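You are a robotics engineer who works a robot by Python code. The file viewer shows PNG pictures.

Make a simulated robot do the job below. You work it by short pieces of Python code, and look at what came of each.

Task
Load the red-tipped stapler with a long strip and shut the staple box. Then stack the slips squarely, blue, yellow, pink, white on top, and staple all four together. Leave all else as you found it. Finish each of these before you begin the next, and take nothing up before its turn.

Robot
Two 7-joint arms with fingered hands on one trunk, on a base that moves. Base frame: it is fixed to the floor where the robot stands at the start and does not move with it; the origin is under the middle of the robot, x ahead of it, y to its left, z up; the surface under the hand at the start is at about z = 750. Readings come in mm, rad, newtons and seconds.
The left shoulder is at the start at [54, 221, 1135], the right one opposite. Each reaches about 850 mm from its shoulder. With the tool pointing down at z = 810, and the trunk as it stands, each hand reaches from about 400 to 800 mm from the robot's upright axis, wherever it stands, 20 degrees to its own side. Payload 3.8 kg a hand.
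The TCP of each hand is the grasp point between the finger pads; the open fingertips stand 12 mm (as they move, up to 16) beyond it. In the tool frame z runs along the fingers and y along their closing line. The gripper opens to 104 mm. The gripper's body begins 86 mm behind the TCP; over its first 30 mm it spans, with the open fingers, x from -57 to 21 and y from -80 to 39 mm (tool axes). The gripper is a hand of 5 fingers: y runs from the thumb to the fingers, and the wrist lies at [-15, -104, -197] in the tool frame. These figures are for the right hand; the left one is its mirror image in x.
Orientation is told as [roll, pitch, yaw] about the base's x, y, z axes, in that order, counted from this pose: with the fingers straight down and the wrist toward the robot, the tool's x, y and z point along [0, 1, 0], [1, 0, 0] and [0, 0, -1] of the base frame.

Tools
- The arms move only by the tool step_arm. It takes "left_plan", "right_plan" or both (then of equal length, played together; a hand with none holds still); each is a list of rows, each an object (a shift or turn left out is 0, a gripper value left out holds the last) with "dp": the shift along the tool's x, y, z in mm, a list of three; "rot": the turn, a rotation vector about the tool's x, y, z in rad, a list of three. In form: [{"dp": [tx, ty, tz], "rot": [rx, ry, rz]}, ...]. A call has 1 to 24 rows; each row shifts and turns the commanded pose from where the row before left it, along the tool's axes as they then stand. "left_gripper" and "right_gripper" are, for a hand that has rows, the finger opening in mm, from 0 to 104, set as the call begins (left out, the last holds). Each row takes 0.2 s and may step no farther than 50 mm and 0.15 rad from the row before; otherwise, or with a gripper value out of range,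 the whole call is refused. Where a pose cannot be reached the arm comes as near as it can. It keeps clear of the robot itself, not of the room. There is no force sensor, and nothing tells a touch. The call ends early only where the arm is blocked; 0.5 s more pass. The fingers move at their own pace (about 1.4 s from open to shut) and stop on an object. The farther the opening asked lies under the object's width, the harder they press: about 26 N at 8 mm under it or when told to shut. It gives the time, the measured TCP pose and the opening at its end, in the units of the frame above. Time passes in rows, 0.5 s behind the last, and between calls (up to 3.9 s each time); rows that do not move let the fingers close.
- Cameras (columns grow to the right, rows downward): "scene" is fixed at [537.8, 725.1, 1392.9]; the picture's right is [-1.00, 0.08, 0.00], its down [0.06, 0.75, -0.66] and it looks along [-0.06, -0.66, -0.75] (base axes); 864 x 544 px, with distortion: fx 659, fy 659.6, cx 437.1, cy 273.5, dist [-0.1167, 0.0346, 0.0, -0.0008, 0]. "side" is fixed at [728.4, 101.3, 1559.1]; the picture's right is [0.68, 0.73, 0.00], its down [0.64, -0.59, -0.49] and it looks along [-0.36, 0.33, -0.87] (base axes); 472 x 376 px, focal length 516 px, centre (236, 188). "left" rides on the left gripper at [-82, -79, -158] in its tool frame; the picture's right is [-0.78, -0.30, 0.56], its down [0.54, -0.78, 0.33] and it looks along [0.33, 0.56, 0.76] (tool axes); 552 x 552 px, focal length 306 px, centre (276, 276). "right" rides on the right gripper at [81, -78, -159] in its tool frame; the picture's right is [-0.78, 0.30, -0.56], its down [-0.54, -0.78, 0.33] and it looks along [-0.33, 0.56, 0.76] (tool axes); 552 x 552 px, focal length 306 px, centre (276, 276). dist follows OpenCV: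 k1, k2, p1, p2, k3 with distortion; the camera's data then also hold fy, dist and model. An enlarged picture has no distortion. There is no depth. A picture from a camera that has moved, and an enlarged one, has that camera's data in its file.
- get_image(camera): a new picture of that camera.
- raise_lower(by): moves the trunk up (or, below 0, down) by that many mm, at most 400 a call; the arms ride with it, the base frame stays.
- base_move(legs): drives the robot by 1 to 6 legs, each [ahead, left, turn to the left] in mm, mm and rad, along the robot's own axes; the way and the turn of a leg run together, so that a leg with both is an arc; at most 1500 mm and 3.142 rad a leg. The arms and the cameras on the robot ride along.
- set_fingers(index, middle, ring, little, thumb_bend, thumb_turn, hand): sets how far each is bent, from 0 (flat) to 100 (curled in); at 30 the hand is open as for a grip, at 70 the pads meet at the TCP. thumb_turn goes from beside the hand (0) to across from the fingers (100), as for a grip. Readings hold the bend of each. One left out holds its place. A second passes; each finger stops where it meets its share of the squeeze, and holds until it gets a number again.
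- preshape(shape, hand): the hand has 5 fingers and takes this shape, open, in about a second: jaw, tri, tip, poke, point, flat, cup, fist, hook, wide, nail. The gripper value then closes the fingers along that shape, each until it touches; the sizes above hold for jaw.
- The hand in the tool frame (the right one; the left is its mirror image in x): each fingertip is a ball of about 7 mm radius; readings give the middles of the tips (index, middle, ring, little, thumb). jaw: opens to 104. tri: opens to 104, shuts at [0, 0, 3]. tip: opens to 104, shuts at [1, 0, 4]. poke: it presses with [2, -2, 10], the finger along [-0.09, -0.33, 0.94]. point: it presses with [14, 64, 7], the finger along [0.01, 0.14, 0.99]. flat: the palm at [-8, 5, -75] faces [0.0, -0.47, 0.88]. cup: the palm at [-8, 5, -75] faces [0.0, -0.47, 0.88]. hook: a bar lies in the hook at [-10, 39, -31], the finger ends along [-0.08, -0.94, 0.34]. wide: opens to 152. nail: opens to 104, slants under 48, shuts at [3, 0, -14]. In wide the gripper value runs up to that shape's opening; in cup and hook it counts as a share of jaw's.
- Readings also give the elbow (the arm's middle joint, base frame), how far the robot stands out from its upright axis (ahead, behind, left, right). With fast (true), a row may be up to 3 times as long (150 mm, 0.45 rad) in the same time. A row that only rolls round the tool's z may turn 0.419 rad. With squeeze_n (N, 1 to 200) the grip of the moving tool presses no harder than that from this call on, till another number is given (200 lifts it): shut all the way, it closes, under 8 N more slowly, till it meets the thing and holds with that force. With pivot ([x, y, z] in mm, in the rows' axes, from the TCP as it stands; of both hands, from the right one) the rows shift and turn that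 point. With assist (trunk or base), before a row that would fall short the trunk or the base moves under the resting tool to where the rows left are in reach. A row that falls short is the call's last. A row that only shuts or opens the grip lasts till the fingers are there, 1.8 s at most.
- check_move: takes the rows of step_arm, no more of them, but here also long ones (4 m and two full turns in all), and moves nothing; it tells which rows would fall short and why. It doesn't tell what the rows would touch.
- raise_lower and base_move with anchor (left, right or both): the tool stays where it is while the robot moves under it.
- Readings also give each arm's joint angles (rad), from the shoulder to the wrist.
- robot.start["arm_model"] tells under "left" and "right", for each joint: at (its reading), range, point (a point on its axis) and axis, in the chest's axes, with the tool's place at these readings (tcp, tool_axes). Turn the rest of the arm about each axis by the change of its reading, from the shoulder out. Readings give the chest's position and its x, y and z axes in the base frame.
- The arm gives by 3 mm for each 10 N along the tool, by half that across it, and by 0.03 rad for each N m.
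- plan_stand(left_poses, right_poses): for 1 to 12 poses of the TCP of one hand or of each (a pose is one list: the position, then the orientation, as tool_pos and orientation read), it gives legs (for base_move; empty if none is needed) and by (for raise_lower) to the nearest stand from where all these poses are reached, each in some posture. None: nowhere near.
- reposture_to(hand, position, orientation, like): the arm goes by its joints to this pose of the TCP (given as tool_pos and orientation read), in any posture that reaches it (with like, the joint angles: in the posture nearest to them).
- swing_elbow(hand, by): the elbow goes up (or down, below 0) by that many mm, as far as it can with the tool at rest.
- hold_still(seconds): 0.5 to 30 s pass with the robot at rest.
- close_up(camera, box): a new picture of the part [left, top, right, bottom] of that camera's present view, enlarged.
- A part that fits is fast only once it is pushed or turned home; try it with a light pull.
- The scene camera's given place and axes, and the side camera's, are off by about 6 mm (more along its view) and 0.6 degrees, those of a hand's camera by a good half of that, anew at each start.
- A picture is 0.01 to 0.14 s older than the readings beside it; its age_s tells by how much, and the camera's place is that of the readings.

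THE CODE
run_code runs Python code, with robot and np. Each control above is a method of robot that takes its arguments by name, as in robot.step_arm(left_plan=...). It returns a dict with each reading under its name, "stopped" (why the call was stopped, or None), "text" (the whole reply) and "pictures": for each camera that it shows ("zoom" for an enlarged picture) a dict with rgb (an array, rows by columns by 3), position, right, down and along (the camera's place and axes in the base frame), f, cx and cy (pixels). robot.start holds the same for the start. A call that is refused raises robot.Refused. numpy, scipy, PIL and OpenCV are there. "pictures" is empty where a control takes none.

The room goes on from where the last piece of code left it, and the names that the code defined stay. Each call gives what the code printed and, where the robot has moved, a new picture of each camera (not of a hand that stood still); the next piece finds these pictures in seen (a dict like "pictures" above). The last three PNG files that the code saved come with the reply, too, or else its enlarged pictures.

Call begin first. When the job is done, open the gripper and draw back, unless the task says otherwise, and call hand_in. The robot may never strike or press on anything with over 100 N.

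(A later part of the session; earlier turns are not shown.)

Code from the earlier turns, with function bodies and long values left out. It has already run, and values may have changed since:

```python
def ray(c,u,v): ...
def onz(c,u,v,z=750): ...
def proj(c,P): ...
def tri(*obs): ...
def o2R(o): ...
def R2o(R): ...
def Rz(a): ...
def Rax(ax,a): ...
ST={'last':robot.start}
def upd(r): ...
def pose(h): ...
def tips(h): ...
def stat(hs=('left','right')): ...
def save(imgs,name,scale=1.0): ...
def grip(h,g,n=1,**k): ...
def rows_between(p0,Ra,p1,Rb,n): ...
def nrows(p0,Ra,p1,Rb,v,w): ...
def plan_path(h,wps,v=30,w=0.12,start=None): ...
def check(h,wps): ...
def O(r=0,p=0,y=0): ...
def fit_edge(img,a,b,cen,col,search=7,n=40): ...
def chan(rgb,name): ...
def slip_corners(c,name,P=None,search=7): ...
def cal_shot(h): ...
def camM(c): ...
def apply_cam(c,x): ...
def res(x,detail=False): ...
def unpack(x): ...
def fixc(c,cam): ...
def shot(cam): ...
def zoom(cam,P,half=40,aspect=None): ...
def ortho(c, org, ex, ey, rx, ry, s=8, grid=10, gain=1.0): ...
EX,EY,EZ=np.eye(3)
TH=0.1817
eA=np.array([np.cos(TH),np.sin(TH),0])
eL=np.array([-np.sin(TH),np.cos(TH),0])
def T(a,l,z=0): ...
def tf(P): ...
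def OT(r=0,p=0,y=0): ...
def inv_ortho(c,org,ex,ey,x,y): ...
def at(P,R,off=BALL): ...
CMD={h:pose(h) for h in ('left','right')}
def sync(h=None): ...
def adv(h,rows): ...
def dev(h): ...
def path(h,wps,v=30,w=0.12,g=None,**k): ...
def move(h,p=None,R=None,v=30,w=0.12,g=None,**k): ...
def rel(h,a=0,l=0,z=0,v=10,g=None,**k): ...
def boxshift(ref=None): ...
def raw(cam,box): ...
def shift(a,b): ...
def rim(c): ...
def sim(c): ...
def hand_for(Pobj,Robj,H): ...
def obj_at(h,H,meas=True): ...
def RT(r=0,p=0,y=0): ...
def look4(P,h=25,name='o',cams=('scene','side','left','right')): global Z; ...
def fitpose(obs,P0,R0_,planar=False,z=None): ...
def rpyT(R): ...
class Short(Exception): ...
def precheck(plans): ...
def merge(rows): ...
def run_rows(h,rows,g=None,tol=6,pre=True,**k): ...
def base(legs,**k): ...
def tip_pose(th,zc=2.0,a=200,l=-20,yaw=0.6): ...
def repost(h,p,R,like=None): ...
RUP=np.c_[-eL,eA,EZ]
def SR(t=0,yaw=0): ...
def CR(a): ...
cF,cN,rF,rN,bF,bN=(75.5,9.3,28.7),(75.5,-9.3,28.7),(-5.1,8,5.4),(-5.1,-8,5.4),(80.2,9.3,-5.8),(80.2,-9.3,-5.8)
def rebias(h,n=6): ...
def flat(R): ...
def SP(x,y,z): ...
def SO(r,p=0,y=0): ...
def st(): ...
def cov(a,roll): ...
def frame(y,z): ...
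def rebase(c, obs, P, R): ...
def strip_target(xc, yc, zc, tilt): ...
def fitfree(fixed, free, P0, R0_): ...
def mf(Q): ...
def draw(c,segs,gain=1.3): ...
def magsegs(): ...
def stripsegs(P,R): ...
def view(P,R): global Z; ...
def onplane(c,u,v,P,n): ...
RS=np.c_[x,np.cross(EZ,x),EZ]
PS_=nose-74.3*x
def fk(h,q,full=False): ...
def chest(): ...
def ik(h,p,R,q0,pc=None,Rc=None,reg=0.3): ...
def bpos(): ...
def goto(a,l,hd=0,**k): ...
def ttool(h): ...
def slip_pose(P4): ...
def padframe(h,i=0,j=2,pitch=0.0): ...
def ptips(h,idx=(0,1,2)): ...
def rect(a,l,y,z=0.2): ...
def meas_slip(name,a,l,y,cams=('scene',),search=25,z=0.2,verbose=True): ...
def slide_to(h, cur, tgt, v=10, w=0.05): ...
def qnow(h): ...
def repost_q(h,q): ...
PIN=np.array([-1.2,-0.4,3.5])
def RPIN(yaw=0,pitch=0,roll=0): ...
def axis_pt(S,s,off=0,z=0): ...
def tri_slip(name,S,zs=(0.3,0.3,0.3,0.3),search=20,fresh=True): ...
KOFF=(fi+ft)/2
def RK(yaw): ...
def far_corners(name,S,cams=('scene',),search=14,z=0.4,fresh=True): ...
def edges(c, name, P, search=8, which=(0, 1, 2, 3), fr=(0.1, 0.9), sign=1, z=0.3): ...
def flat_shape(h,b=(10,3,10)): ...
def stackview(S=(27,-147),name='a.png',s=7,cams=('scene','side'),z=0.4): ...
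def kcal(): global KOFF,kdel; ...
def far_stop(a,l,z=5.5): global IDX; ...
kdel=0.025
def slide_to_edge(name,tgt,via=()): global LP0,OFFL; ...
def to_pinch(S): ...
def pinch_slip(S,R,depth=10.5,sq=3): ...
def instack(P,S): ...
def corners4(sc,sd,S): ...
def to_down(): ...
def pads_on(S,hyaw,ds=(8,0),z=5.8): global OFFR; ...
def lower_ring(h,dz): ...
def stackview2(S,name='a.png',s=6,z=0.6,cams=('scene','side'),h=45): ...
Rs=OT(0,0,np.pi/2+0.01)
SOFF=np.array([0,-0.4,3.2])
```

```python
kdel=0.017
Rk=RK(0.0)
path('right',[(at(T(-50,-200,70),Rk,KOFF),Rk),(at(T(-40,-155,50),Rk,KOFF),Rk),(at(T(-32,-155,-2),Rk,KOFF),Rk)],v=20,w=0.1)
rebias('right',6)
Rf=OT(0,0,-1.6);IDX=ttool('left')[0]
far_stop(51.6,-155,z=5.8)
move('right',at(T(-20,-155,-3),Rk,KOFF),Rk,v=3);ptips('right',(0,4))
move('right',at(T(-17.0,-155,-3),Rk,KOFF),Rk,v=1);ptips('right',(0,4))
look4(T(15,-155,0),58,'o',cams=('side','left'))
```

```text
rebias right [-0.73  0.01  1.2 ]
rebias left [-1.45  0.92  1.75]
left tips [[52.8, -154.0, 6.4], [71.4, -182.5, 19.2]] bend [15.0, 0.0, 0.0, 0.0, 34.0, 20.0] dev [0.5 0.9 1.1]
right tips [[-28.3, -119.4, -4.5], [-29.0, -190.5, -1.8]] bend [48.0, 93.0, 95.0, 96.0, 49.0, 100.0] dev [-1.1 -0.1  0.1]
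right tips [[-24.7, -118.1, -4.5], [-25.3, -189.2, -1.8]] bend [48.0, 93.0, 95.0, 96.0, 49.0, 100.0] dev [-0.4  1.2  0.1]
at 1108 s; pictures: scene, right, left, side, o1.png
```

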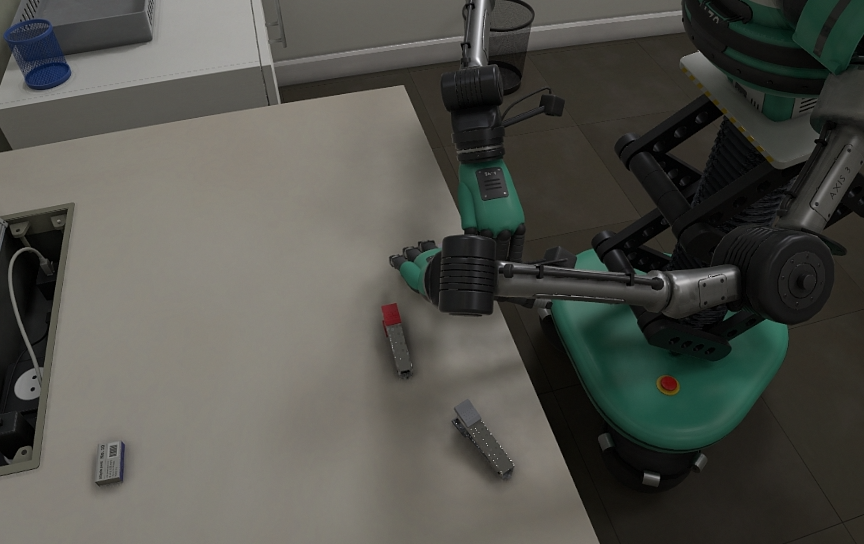

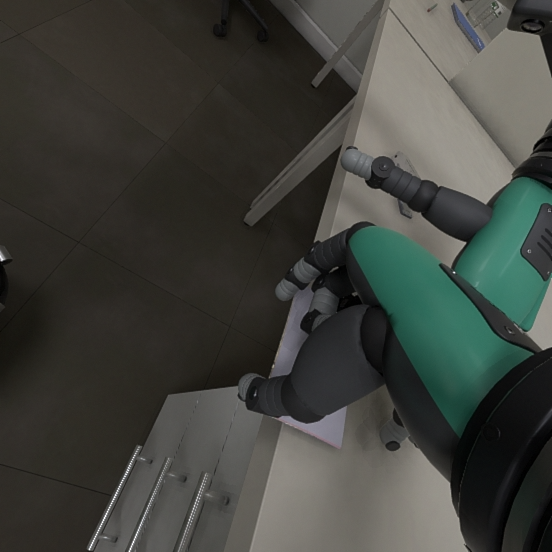

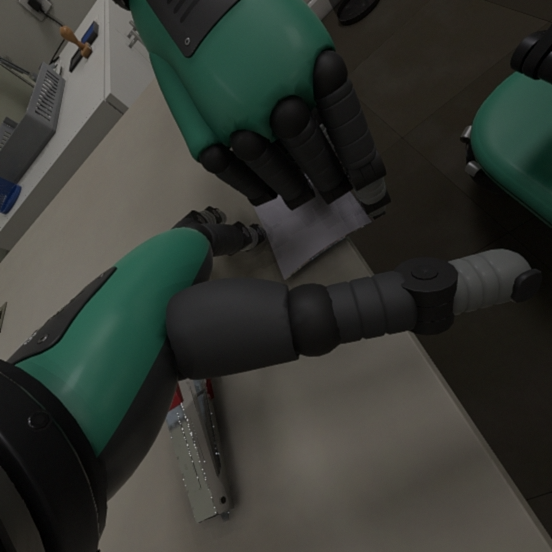

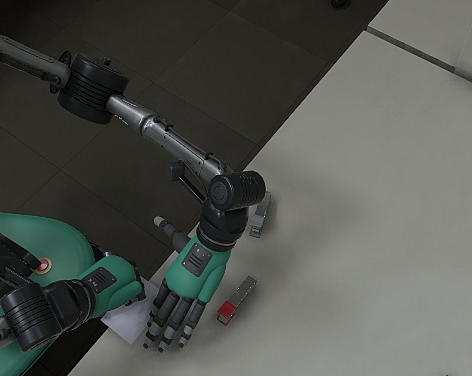

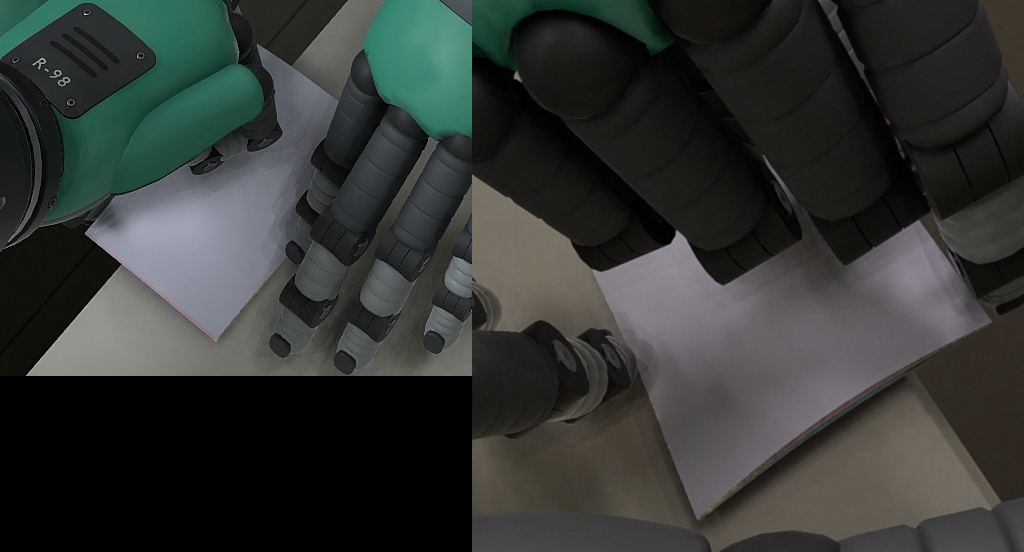

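```python
rel('right',a=-4,v=0.8);rel('right',a=-25,v=5)
rel('left',a=3,z=0.5,v=1.5);rel('left',a=2,z=8,v=3);rel('left',z=85,a=5,v=15)
rel('left',l=190,a=-40,z=20,v=30)
rel('right',z=110,l=-130,v=30)
stackview2((15,-155))
```

```text
at 1118 s; pictures: scene, right, left, side, a.png
```

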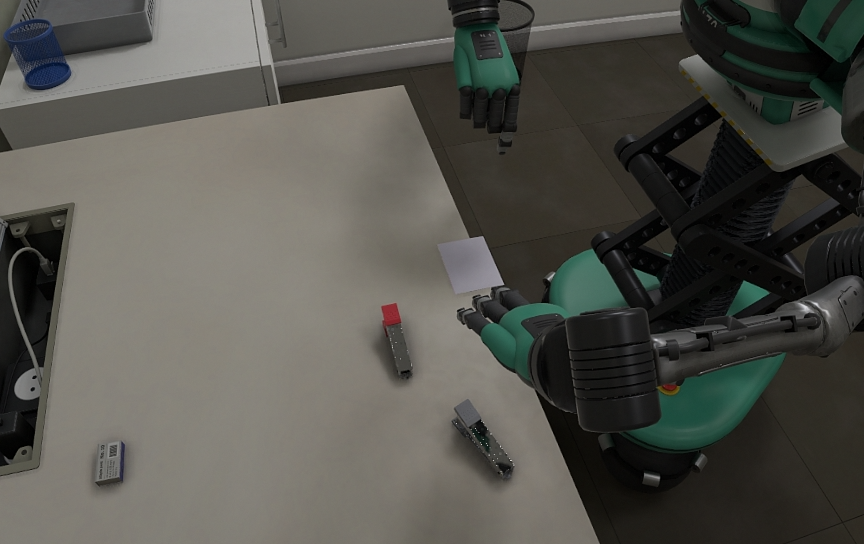

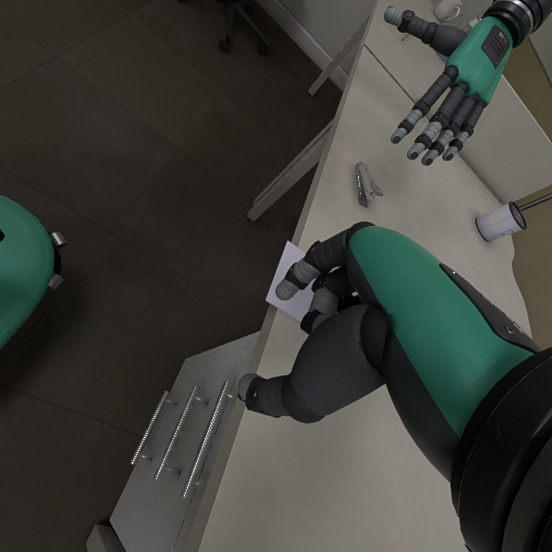

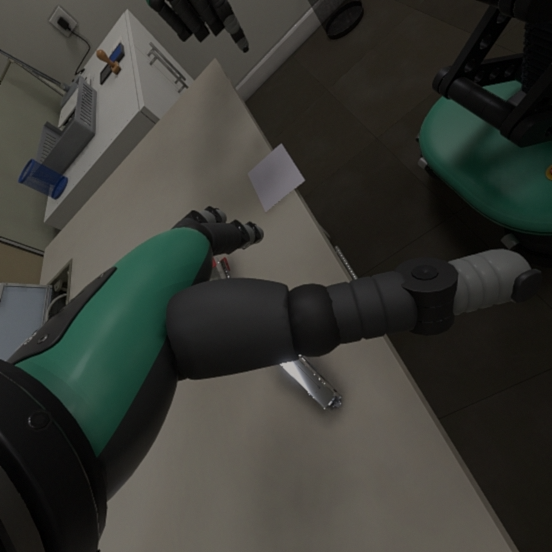

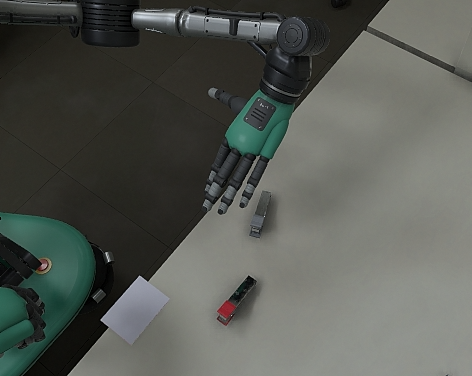

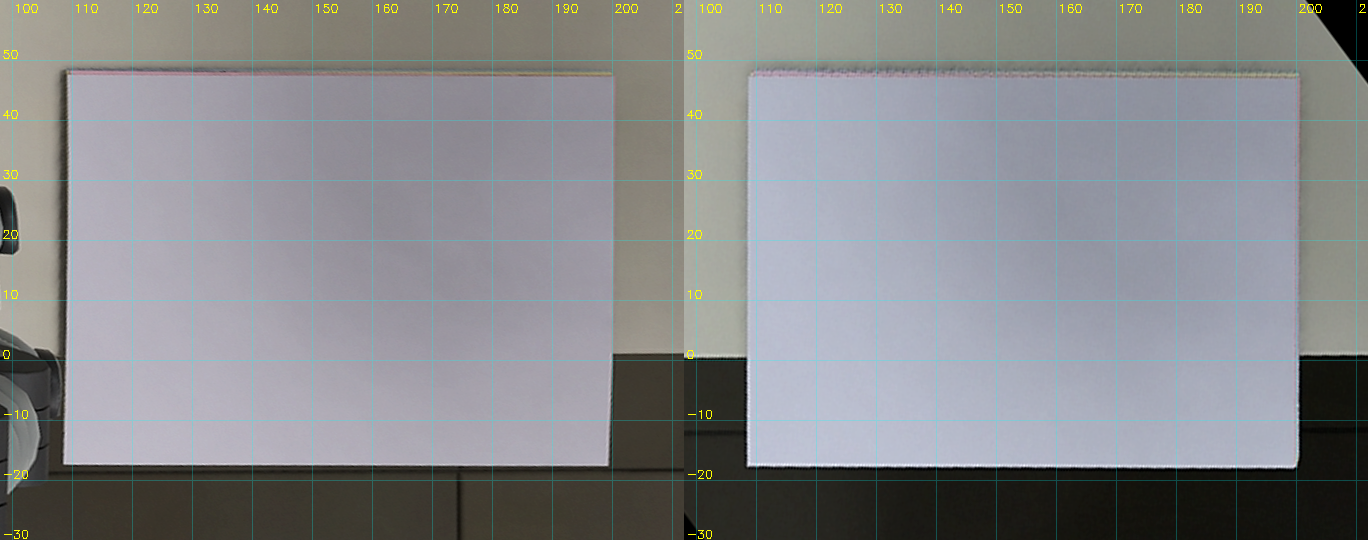

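```python
STK=meas_slip('white',15,-154.4,np.pi/2,cams=('scene','side'),z=1.0,search=8)
for n in ('cF','cN','rF','rN','bF','bN'): print(n,globals()[n])
print(tf(PS_),rpyT(RS),RUP)
c0=fixc(robot.start['pictures']['side'],'side');c00=fixc(robot.start['pictures']['scene'],'scene')
im0=ortho(c0,T(0,0,8),-eL,eA,(-130,-30),(150,270),s=4,gain=1.3)
im1=ortho(c00,T(0,0,8),-eL,eA,(-130,-30),(150,270),s=4,gain=1.3)
save([im0,im1],'a.png')
look4(T(136,-45,15),55,'o',cams=('scene','side'))
```

```text
white scene [  15.13 -154.26] yaw 1.5660 n 4 res 0.71
white side [  14.73 -154.1 ] yaw 1.5666 n 4 res 0.24
cF (75.5, 9.3, 28.7)
cN (75.5, -9.3, 28.7)
rF (-5.1, 8, 5.4)
rN (-5.1, -8, 5.4)
bF (80.2, 9.3, -5.8)
bN (80.2, -9.3, -5.8)
[135.74 -10.76   9.  ] [ 0.    0.   -1.56] [[ 0.18  0.98  0.  ]
 [-0.98  0.18  0.  ]
 [-0.    0.    1.  ]]
at 1118 s; pictures: a.png, o1.png
```

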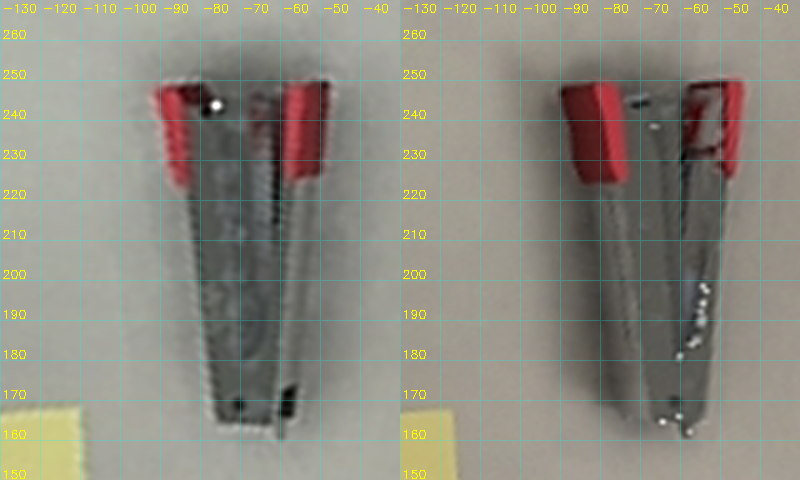

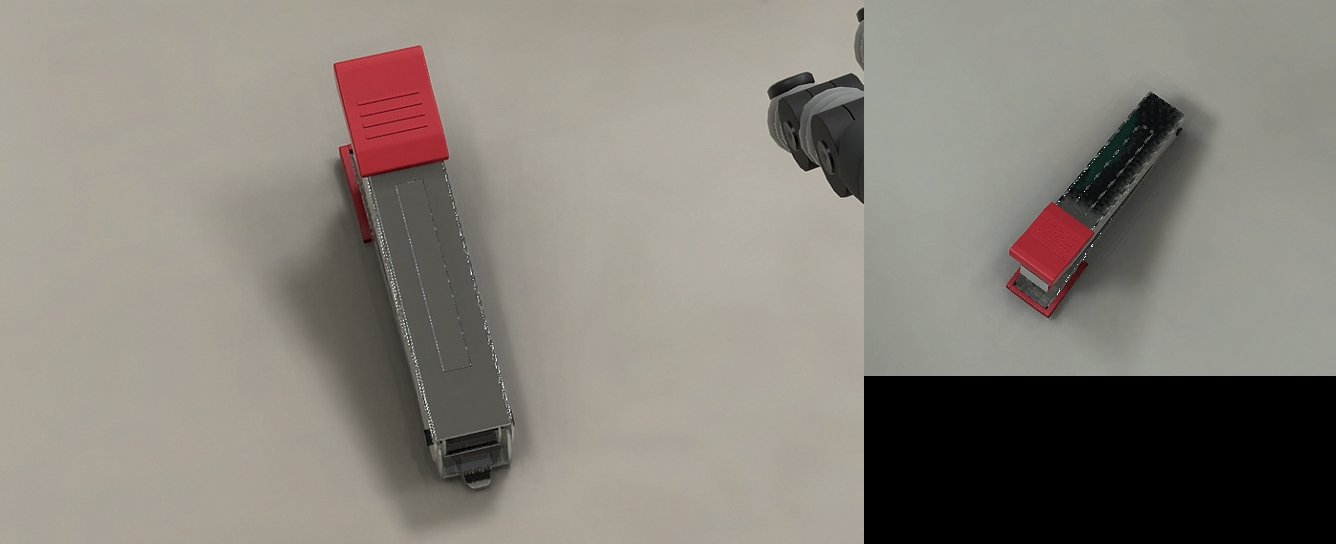

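```python
S_,D_=Z['scene'],Z['side']
obs=[(S_,cF,334,64),(S_,cN,421,45),(S_,rF,433,439),(S_,rN,510,425),(D_,cF,1050-864,282),(D_,cN,1009-864,252),(D_,bF,1048-864,315),(D_,bN,1006-864,285)]
P_,R_,e=fitpose(obs,PS_,RS,planar=True);print(tf(P_),rpyT(R_),e)
PS_,RS=P_,flat(R_)
run_rows('left',[{'dp':[0,0,0]}],squeeze_n=20)
upd(robot.preshape(shape='tip',hand='left'));grip('left',36,6,squeeze_n=10)
ys=rpyT(RS)[2]+np.pi/2
Rl=OT(0,0,ys);G=SP(38,0,11.3);print(tf(G))
Gt=T(102-38,-60,20.3)
print(check('left',[(at(G+[0,0,60],Rl),Rl),(at(G,Rl),Rl),(at(Gt,OT(0,0,-np.pi/2)),OT(0,0,-np.pi/2))])[:300])
path('left',[(at(G+[0,0,80],Rl),Rl),(at(G+[0,0,35],Rl),Rl)],v=25,w=0.1)
rebias('left',4)
move('left',at(G,Rl),Rl,v=5);st()
look4(G,45,'o',cams=('side','left'))
```

```text
[137.23 -10.52   9.  ] [-0.    0.   -1.57] 1.3985375973756757
[137.32 -48.52  20.3 ]
every row is in reach
left fingertips at the last pose, as now bent (base frame): [[476.0, 222.0, 769.0], [480.0, 252.0, 820.0], [495.0, 258.0, 828.0], [507.0, 261.0, 834.0], [467.0, 272.0, 771.0]]
rebias left [0.36 0.4  1.48]
R [array([ 237.52, -191.99,   95.77]), array([ 308.62, -192.89,   98.53])] 55.4 L [array([38.8 , 23.71,  8.9 ]), array([ 39.04, -27.4 ,   9.8 ])] 34.1
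at 1130 s; pictures: scene, left, side, o1.png
```

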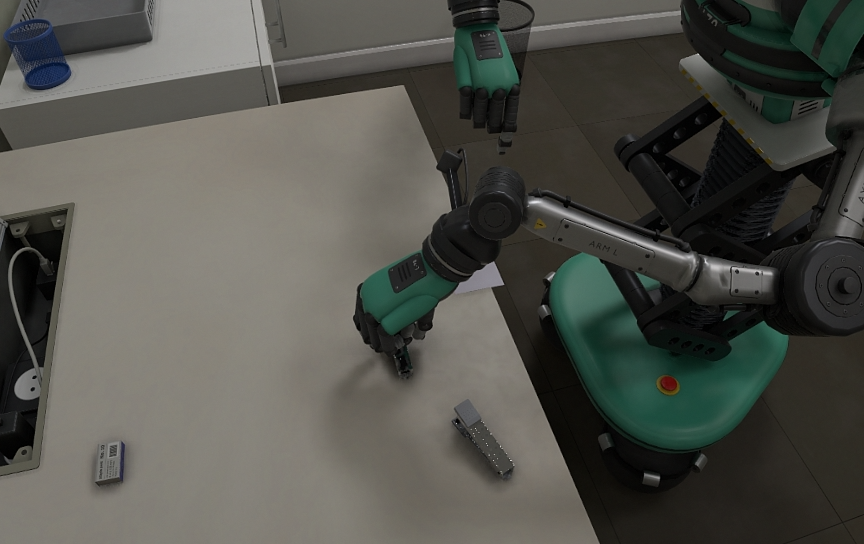

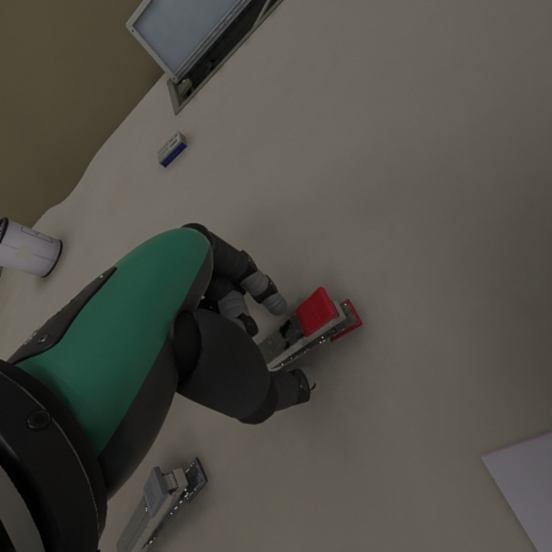

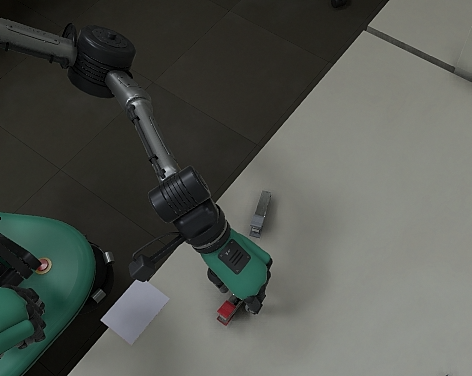

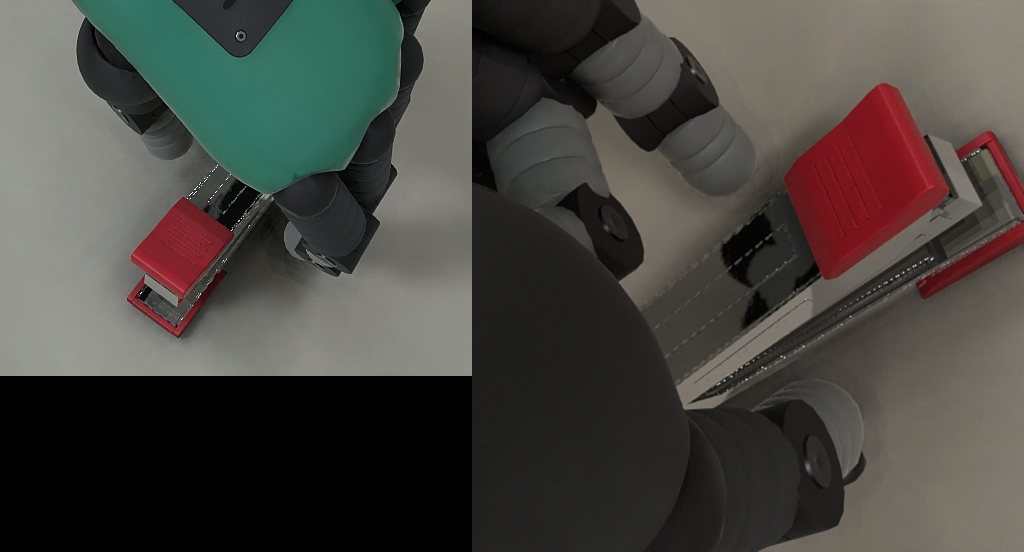

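```python
rel('left',a=1.3,z=1.8,v=1.5)
grip('left',0,6,squeeze_n=5);st()
grip('left',0,3,squeeze_n=14);st()
pl,Rl_=pose('left');HST=(Rl_.T@(PS_-pl),Rl_.T@RS)
rel('left',z=10,v=2.5);st()
look4(G,50,'o',cams=('side','left'))
```

```text
R [array([ 237.62, -192.01,   95.77]), array([ 308.72, -192.91,   98.53])] 55.4 L [array([38.83, 11.83, 12.7 ]), array([ 37.7 , -15.27,  14.5 ])] 7.5
R [array([ 237.6 , -192.1 ,   95.77]), array([ 308.7 , -193.  ,   98.53])] 55.4 L [array([39.61,  9.53, 13.7 ]), array([ 36.98, -14.17,  14.1 ])] 6.6
R [array([ 237.52, -191.99,   95.77]), array([ 308.62, -192.89,   98.53])] 55.4 L [array([39.13, 11.61, 20.8 ]), array([ 45.7, -12.7,  22.9])] 6.1
at 1136 s; pictures: scene, left, side, o1.png
```

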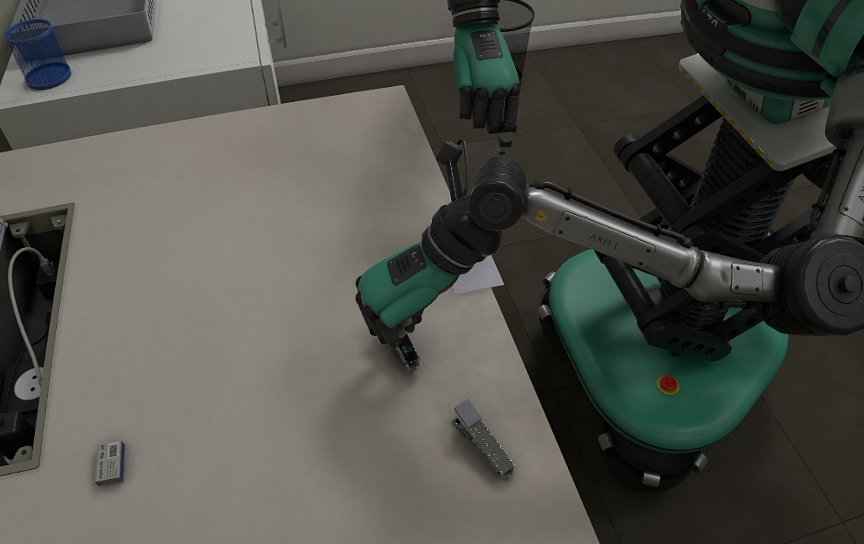

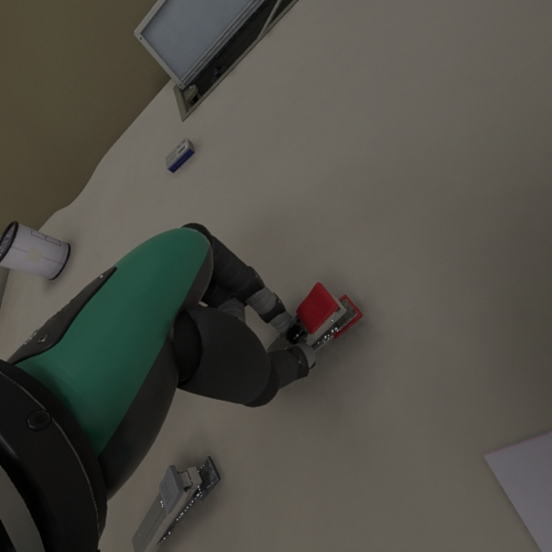

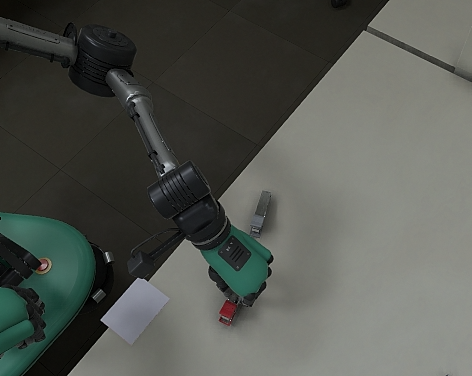

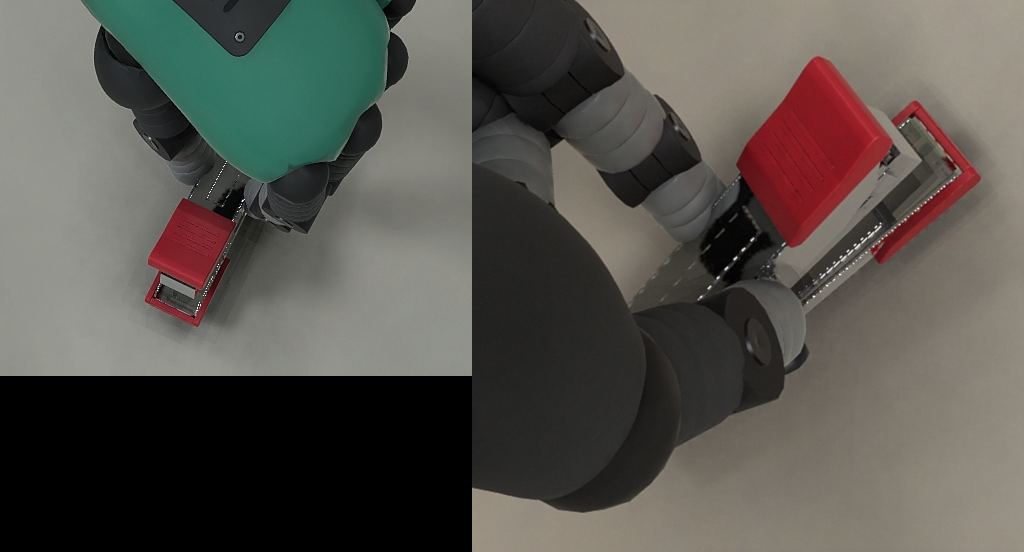

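```python
D_,L_=Z['side'],Z['left']
obs=[(D_,cF,194,281),(D_,cN,148,262),(D_,bF,197,325),(D_,bN,145,300),(L_,cF,348,57),(L_,cN,420,143),(L_,bF,445,101),(L_,bN,508,179)]
P_,R_,e=fitpose(obs,PS_+[0,0,9],RS);print(tf(P_),rpyT(R_),e)
pl,Rl_=pose('left');HST=(Rl_.T@(P_-pl),Rl_.T@R_)
Rt=RT(0,0,-np.pi);Pt=T(102,-60,9+8)
p1,R1=hand_for(Pt,Rt,HST);print(tf(p1),R2o(Rz(-TH)@R1))
print(check('left',[(p1,R1)])[:300])
```

```text
[127.68 -12.47  22.13] [ 0.03  0.05 -1.37] 1.7678700438085986
[ 64.69 -64.09  31.55] [-0.05  0.02 -1.77]
every row is in reach
left fingertips at the last pose, as now bent (base frame): [[473.0, 234.0, 776.0], [485.0, 245.0, 840.0], [502.0, 246.0, 846.0], [514.0, 247.0, 849.0], [467.0, 258.0, 779.0]]
at 1136 s; pictures: scene, side
```

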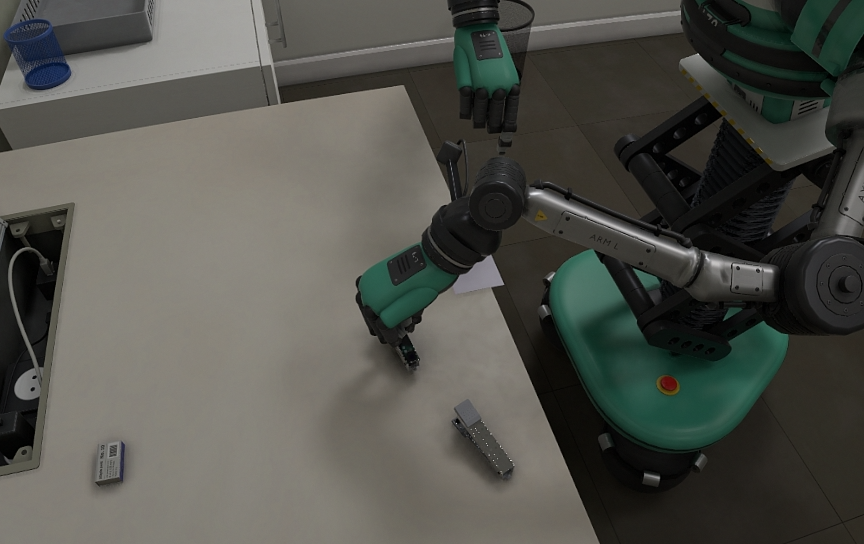

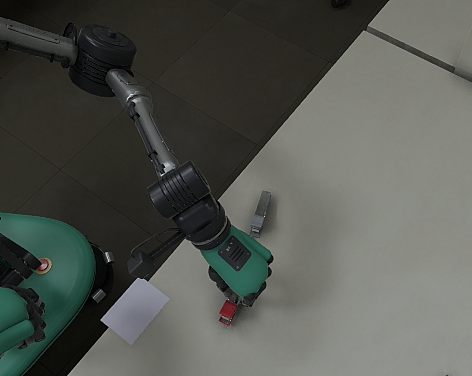

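```python
move('left',p1,R1,v=8,w=0.07)
print(tf(obj_at('left',HST)[0]),rpyT(obj_at('left',HST)[1]));stat('left')
look4(T(60,-60,20),52,'o',cams=('side','left'))
```

```text
[100.85 -59.01  15.94] [-0.   -0.   -3.14]
left [473.4, 244.8, 780.6] [-0.054, 0.023, -1.582] gap 6.1 tip [65.0, 100.0, 100.0, 100.0, 66.0, 100.0] q [1.199, 0.625, -0.714, 1.131, 1.56, -1.723, -1.408] elb [175.5, 337.6, 942.9]
base [-47.9, -86.7, 0.185] chest [-9.0, -79.6, 1076.3] t 1142.2
at 1142 s; pictures: scene, left, side, o1.png
```

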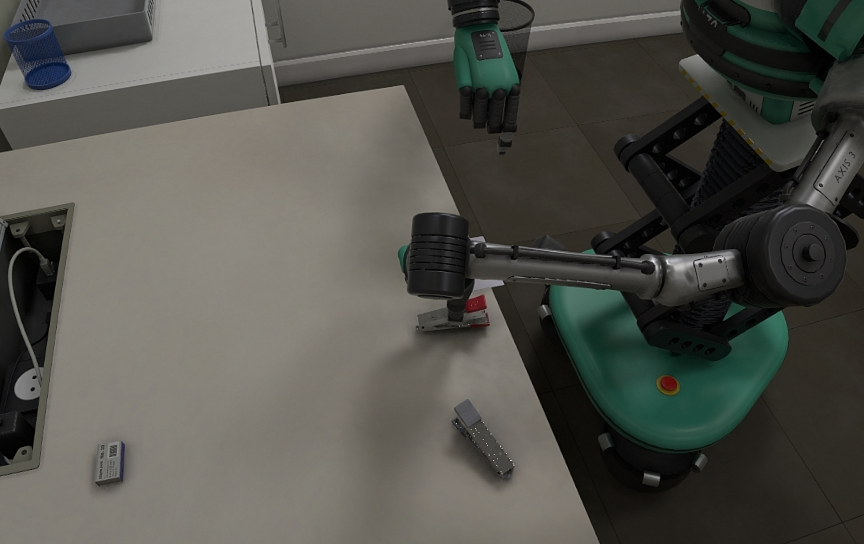

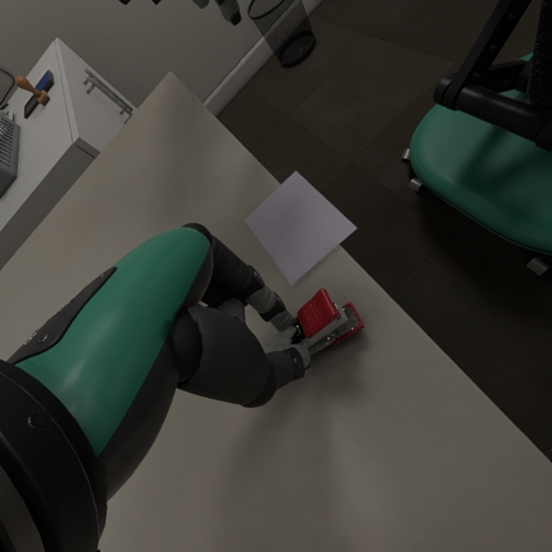

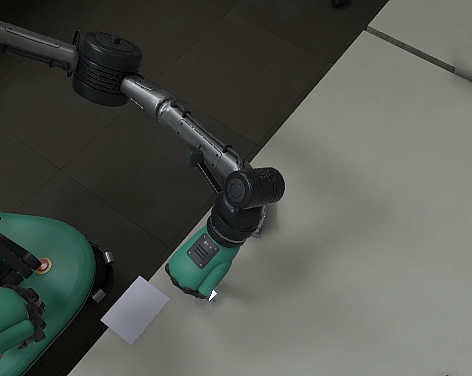

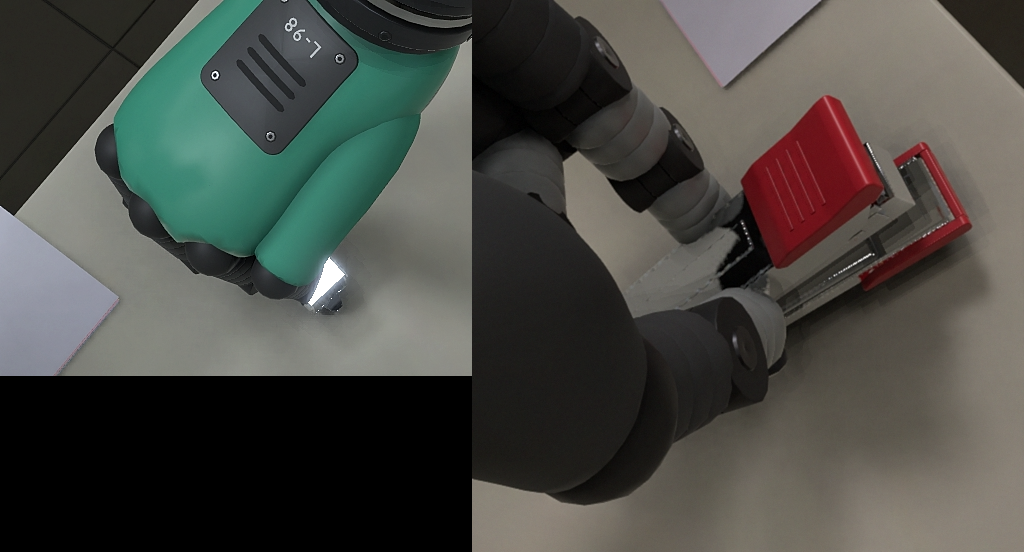

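```python
L_=Z['left']
obs=[(L_,cF,354,96),(L_,cN,413,188),(L_,bF,450,142),(L_,bN,499,226)]
Po,Ro=obj_at('left',HST)
sc_=zoom('scene',T(60,-60,20),52);save([sc_['rgb']],'a.png')
P_,R_,e=fitpose(obs,Po,Ro);print(tf(P_),rpyT(R_),e)
```

```text
[100.02 -61.45  21.54] [-0.01  0.01  3.02] 0.32781071252101074
at 1142 s; pictures: a.png
```

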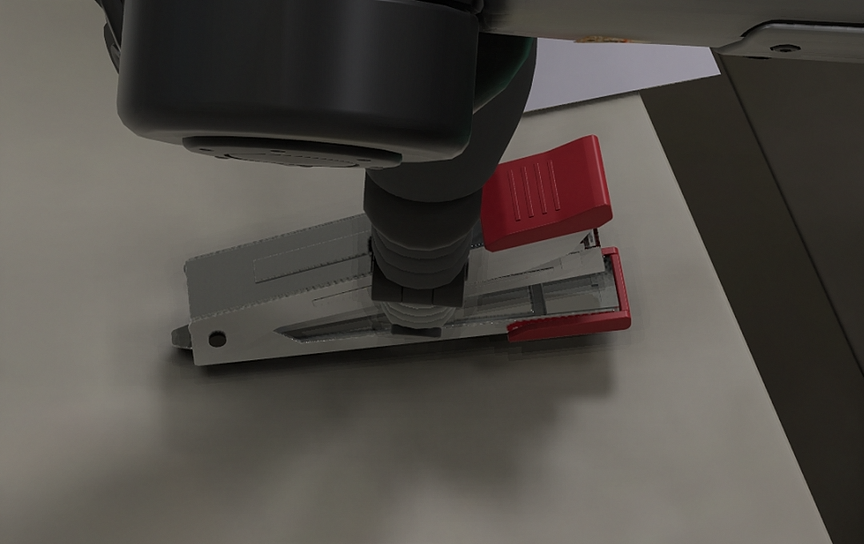

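```python
obs+=[(sc_,cN,611,208),(sc_,cF,597,135),(sc_,bN,630,318),(sc_,rN,192,321),(sc_,rF,186,260),(sc_,(0,-8.6,0),217,338)]
P_,R_,e=fitpose(obs,Po,Ro);print(tf(P_),rpyT(R_),e)
pl,Rl_=pose('left');HST=(Rl_.T@(P_-pl),Rl_.T@R_)
bias=pl-CMD['left'][0]
p1,R1=hand_for(T(102,-60,9+3),Rt,HST);move('left',p1-bias,R1,v=2,w=0.04)
p1,R1=hand_for(T(102,-60,9-0.5),Rt,HST);move('left',p1-bias,R1,v=1.5,w=0.04)
print(tf(obj_at('left',HST)[0]))
grip('left',38,6,squeeze_n=4)
rel('left',z=50,v=8);rel('left',z=50,l=130,a=-60,v=25)
look4(T(60,-60,15),52,'o',cams=('scene','side'))
```

```text
[100.65 -68.08  12.99] [-0.04 -0.02  2.98] 2.1410894394267235
[101.88 -60.61   7.7 ]
at 1151 s; pictures: scene, left, side, o1.png
```

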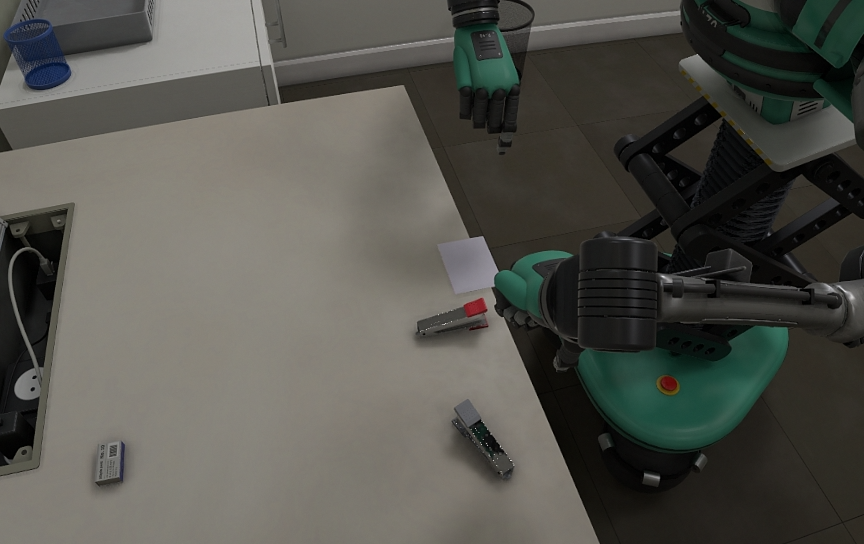

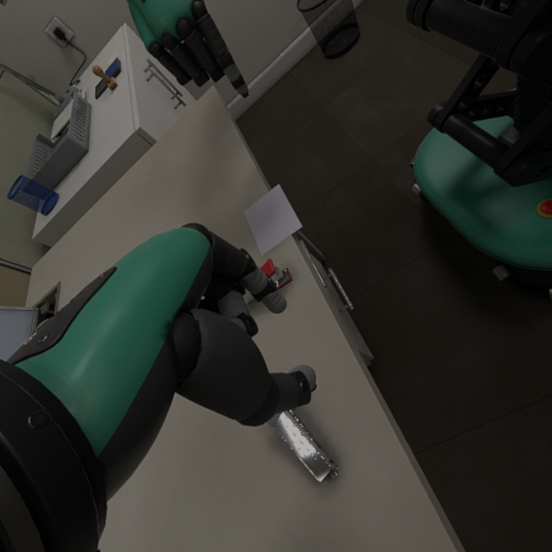

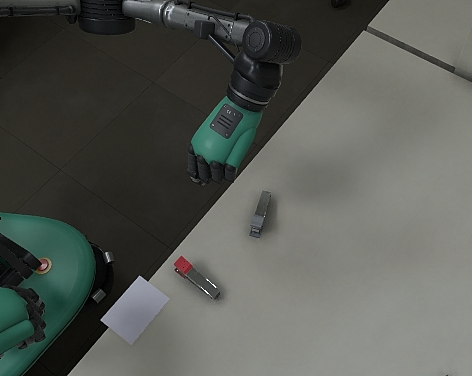

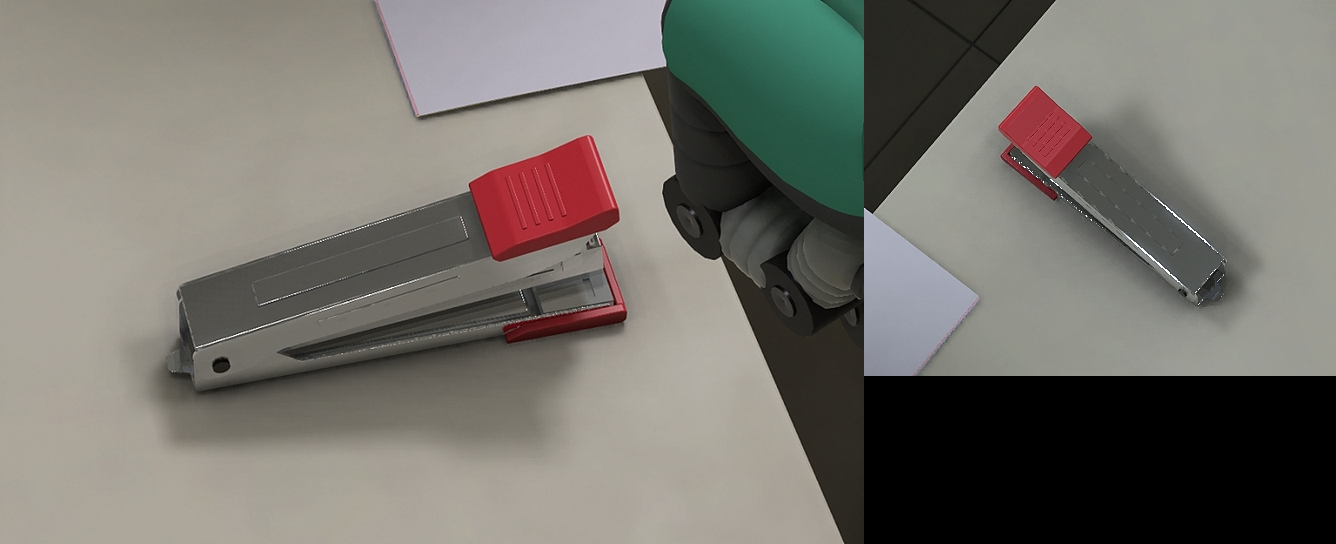

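```python
S_,D_=Z['scene'],Z['side']
obs=[(S_,cN,617,208),(S_,cF,590,135),(S_,bN,625,309),(S_,rN,194,347),(S_,rF,181,286),(S_,(0,-8.6,0),220,365),(D_,cN,1035-864,86),(D_,cF,999-864,126),(D_,bF,1002-864,156),(D_,(0,8.6,0),1181-864,293)]
P_,R_,e=fitpose(obs,T(102,-60,9),Rt,planar=True);print(tf(P_),rpyT(R_),e)
PS_,RS=P_,flat(R_)
move('left',T(-30,-20,135),OT(0,0,-0.3),v=25,w=0.1)
STp=np.array([STK[0],STK[1]+20,0.0])   # pinch line: 25 mm from the left short edge
goto(-575,-335)
run_rows('left',[{'dp':[0,0,0]}],squeeze_n=20);grip('left',22,6,squeeze_n=10)
Rp=RPIN(0,0,0.1);l=-130
path('left',[(T(-90,l-20,130),OT(-0.2,-0.5,-0.3)),(T(-75,l-30,130),OT(-0.3,-1.1,0)),(T(-85,l,90),Rp),(at(T(-75,l-4,2),Rp,PIN),Rp)],v=20,w=0.08)
stat()
```

```text
[102.75 -61.79   9.  ] [0.  0.  3.1] 0.8206933326872349
base at [-575.14 -338.51   -0.  ]
left [346.9, 148.8, 754.0] [-1.673, -1.491, 1.852] gap 23.0 tip [61.0, 93.0, 95.0, 96.0, 62.0, 100.0] q [0.433, 0.787, -1.183, 1.6, -1.855, -1.541, 2.464] elb [-50.4, 289.4, 851.2]
right [339.2, -45.4, 859.8] [-0.003, -0.002, 1.734] gap 55.4 tip [48.0, 93.0, 95.0, 96.0, 49.0, 100.0] q [1.642, 0.703, -1.412, 1.909, 1.71, -1.056, -0.415] elb [279.2, -461.5, 1031.3]
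base [-105.0, -141.2, 0.179] chest [-66.3, -129.9, 1076.5] t 1164.7
at 1165 s; pictures: scene, right, left, side
```

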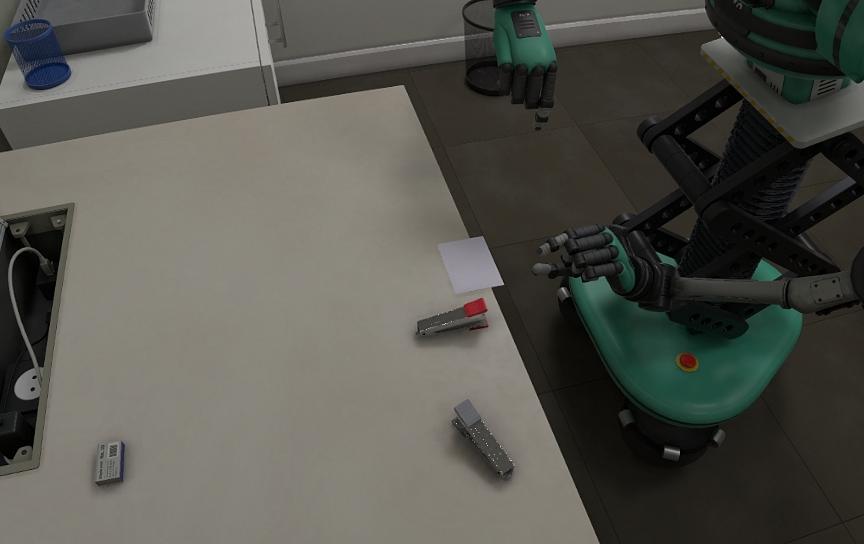

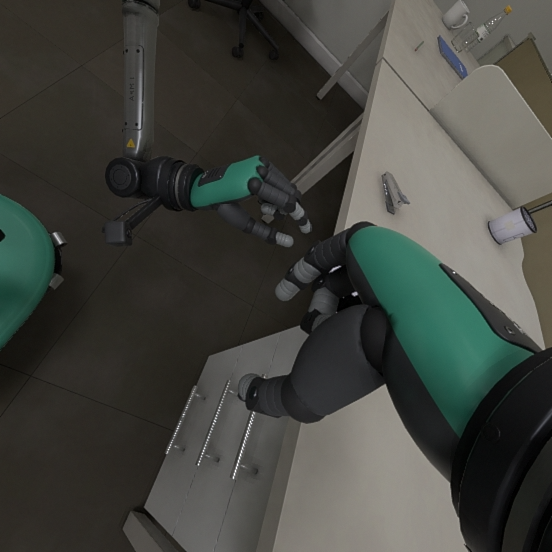

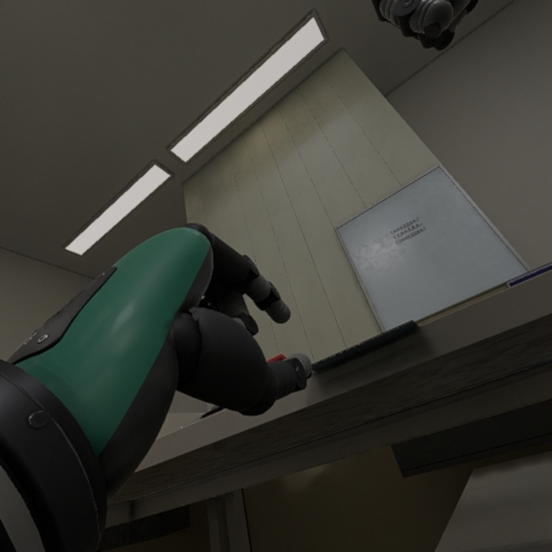

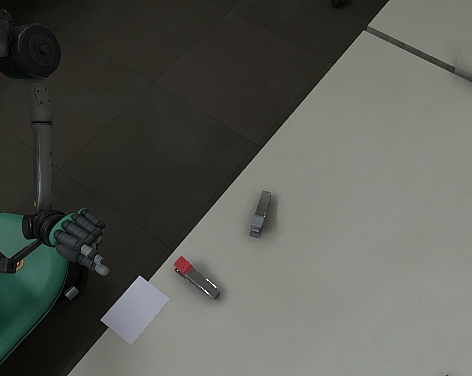

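```python
c=zoom('scene',SP(62,0,4),26)
im=ortho(c,SP(0,-6,-9),RS[:,0],EZ,(35,88),(-5,42),s=14,grid=5,gain=1.4)
im2=ortho(c,SP(0,-9.3,-9),RS[:,0],EZ,(50,88),(-5,42),s=14,grid=5,gain=1.4)
save([im,im2],'a.png')
run_rows('right',[{'dp':[0,0,0]}],squeeze_n=200)
upd(robot.preshape(shape='poke',hand='right'));upd(robot.hold_still(seconds=1.0))
tt=ttool('right');print(tt.round(1).tolist())
Rpr=OT(0,-0.3,1.3);Pc=SP(66,0,25)
print(check('right',[(at(Pc+[0,0,60],Rpr,tt[0]),Rpr),(at(Pc+[0,0,-35],Rpr,tt[0]),Rpr)])[:500])
```

```text
[[3.1, -0.4, 3.2], [-8.8, -3.9, -47.2], [-24.6, -7.4, -55.2], [-36.7, -8.3, -62.0], [6.7, -3.7, -41.0]]
right hand would fall short: row 2 (row 2: joint 2 at its end (1 is at the shoulder); short by 25.0 mm and 0.0 rad; the last pose is in reach with the trunk moved by -100.0 mm; with assist the robot looks for a place from which the rows are in reach)
right fingertips at the last pose, as now bent (base frame): [[446.0, 245.0, 750.0], [457.0, 226.0, 796.0], [472.0, 219.0, 803.0], [484.0, 214.0, 809.0], [442.0, 230.0, 791.0]]
at 1168 s; pictures: scene, right, side, a.png
```

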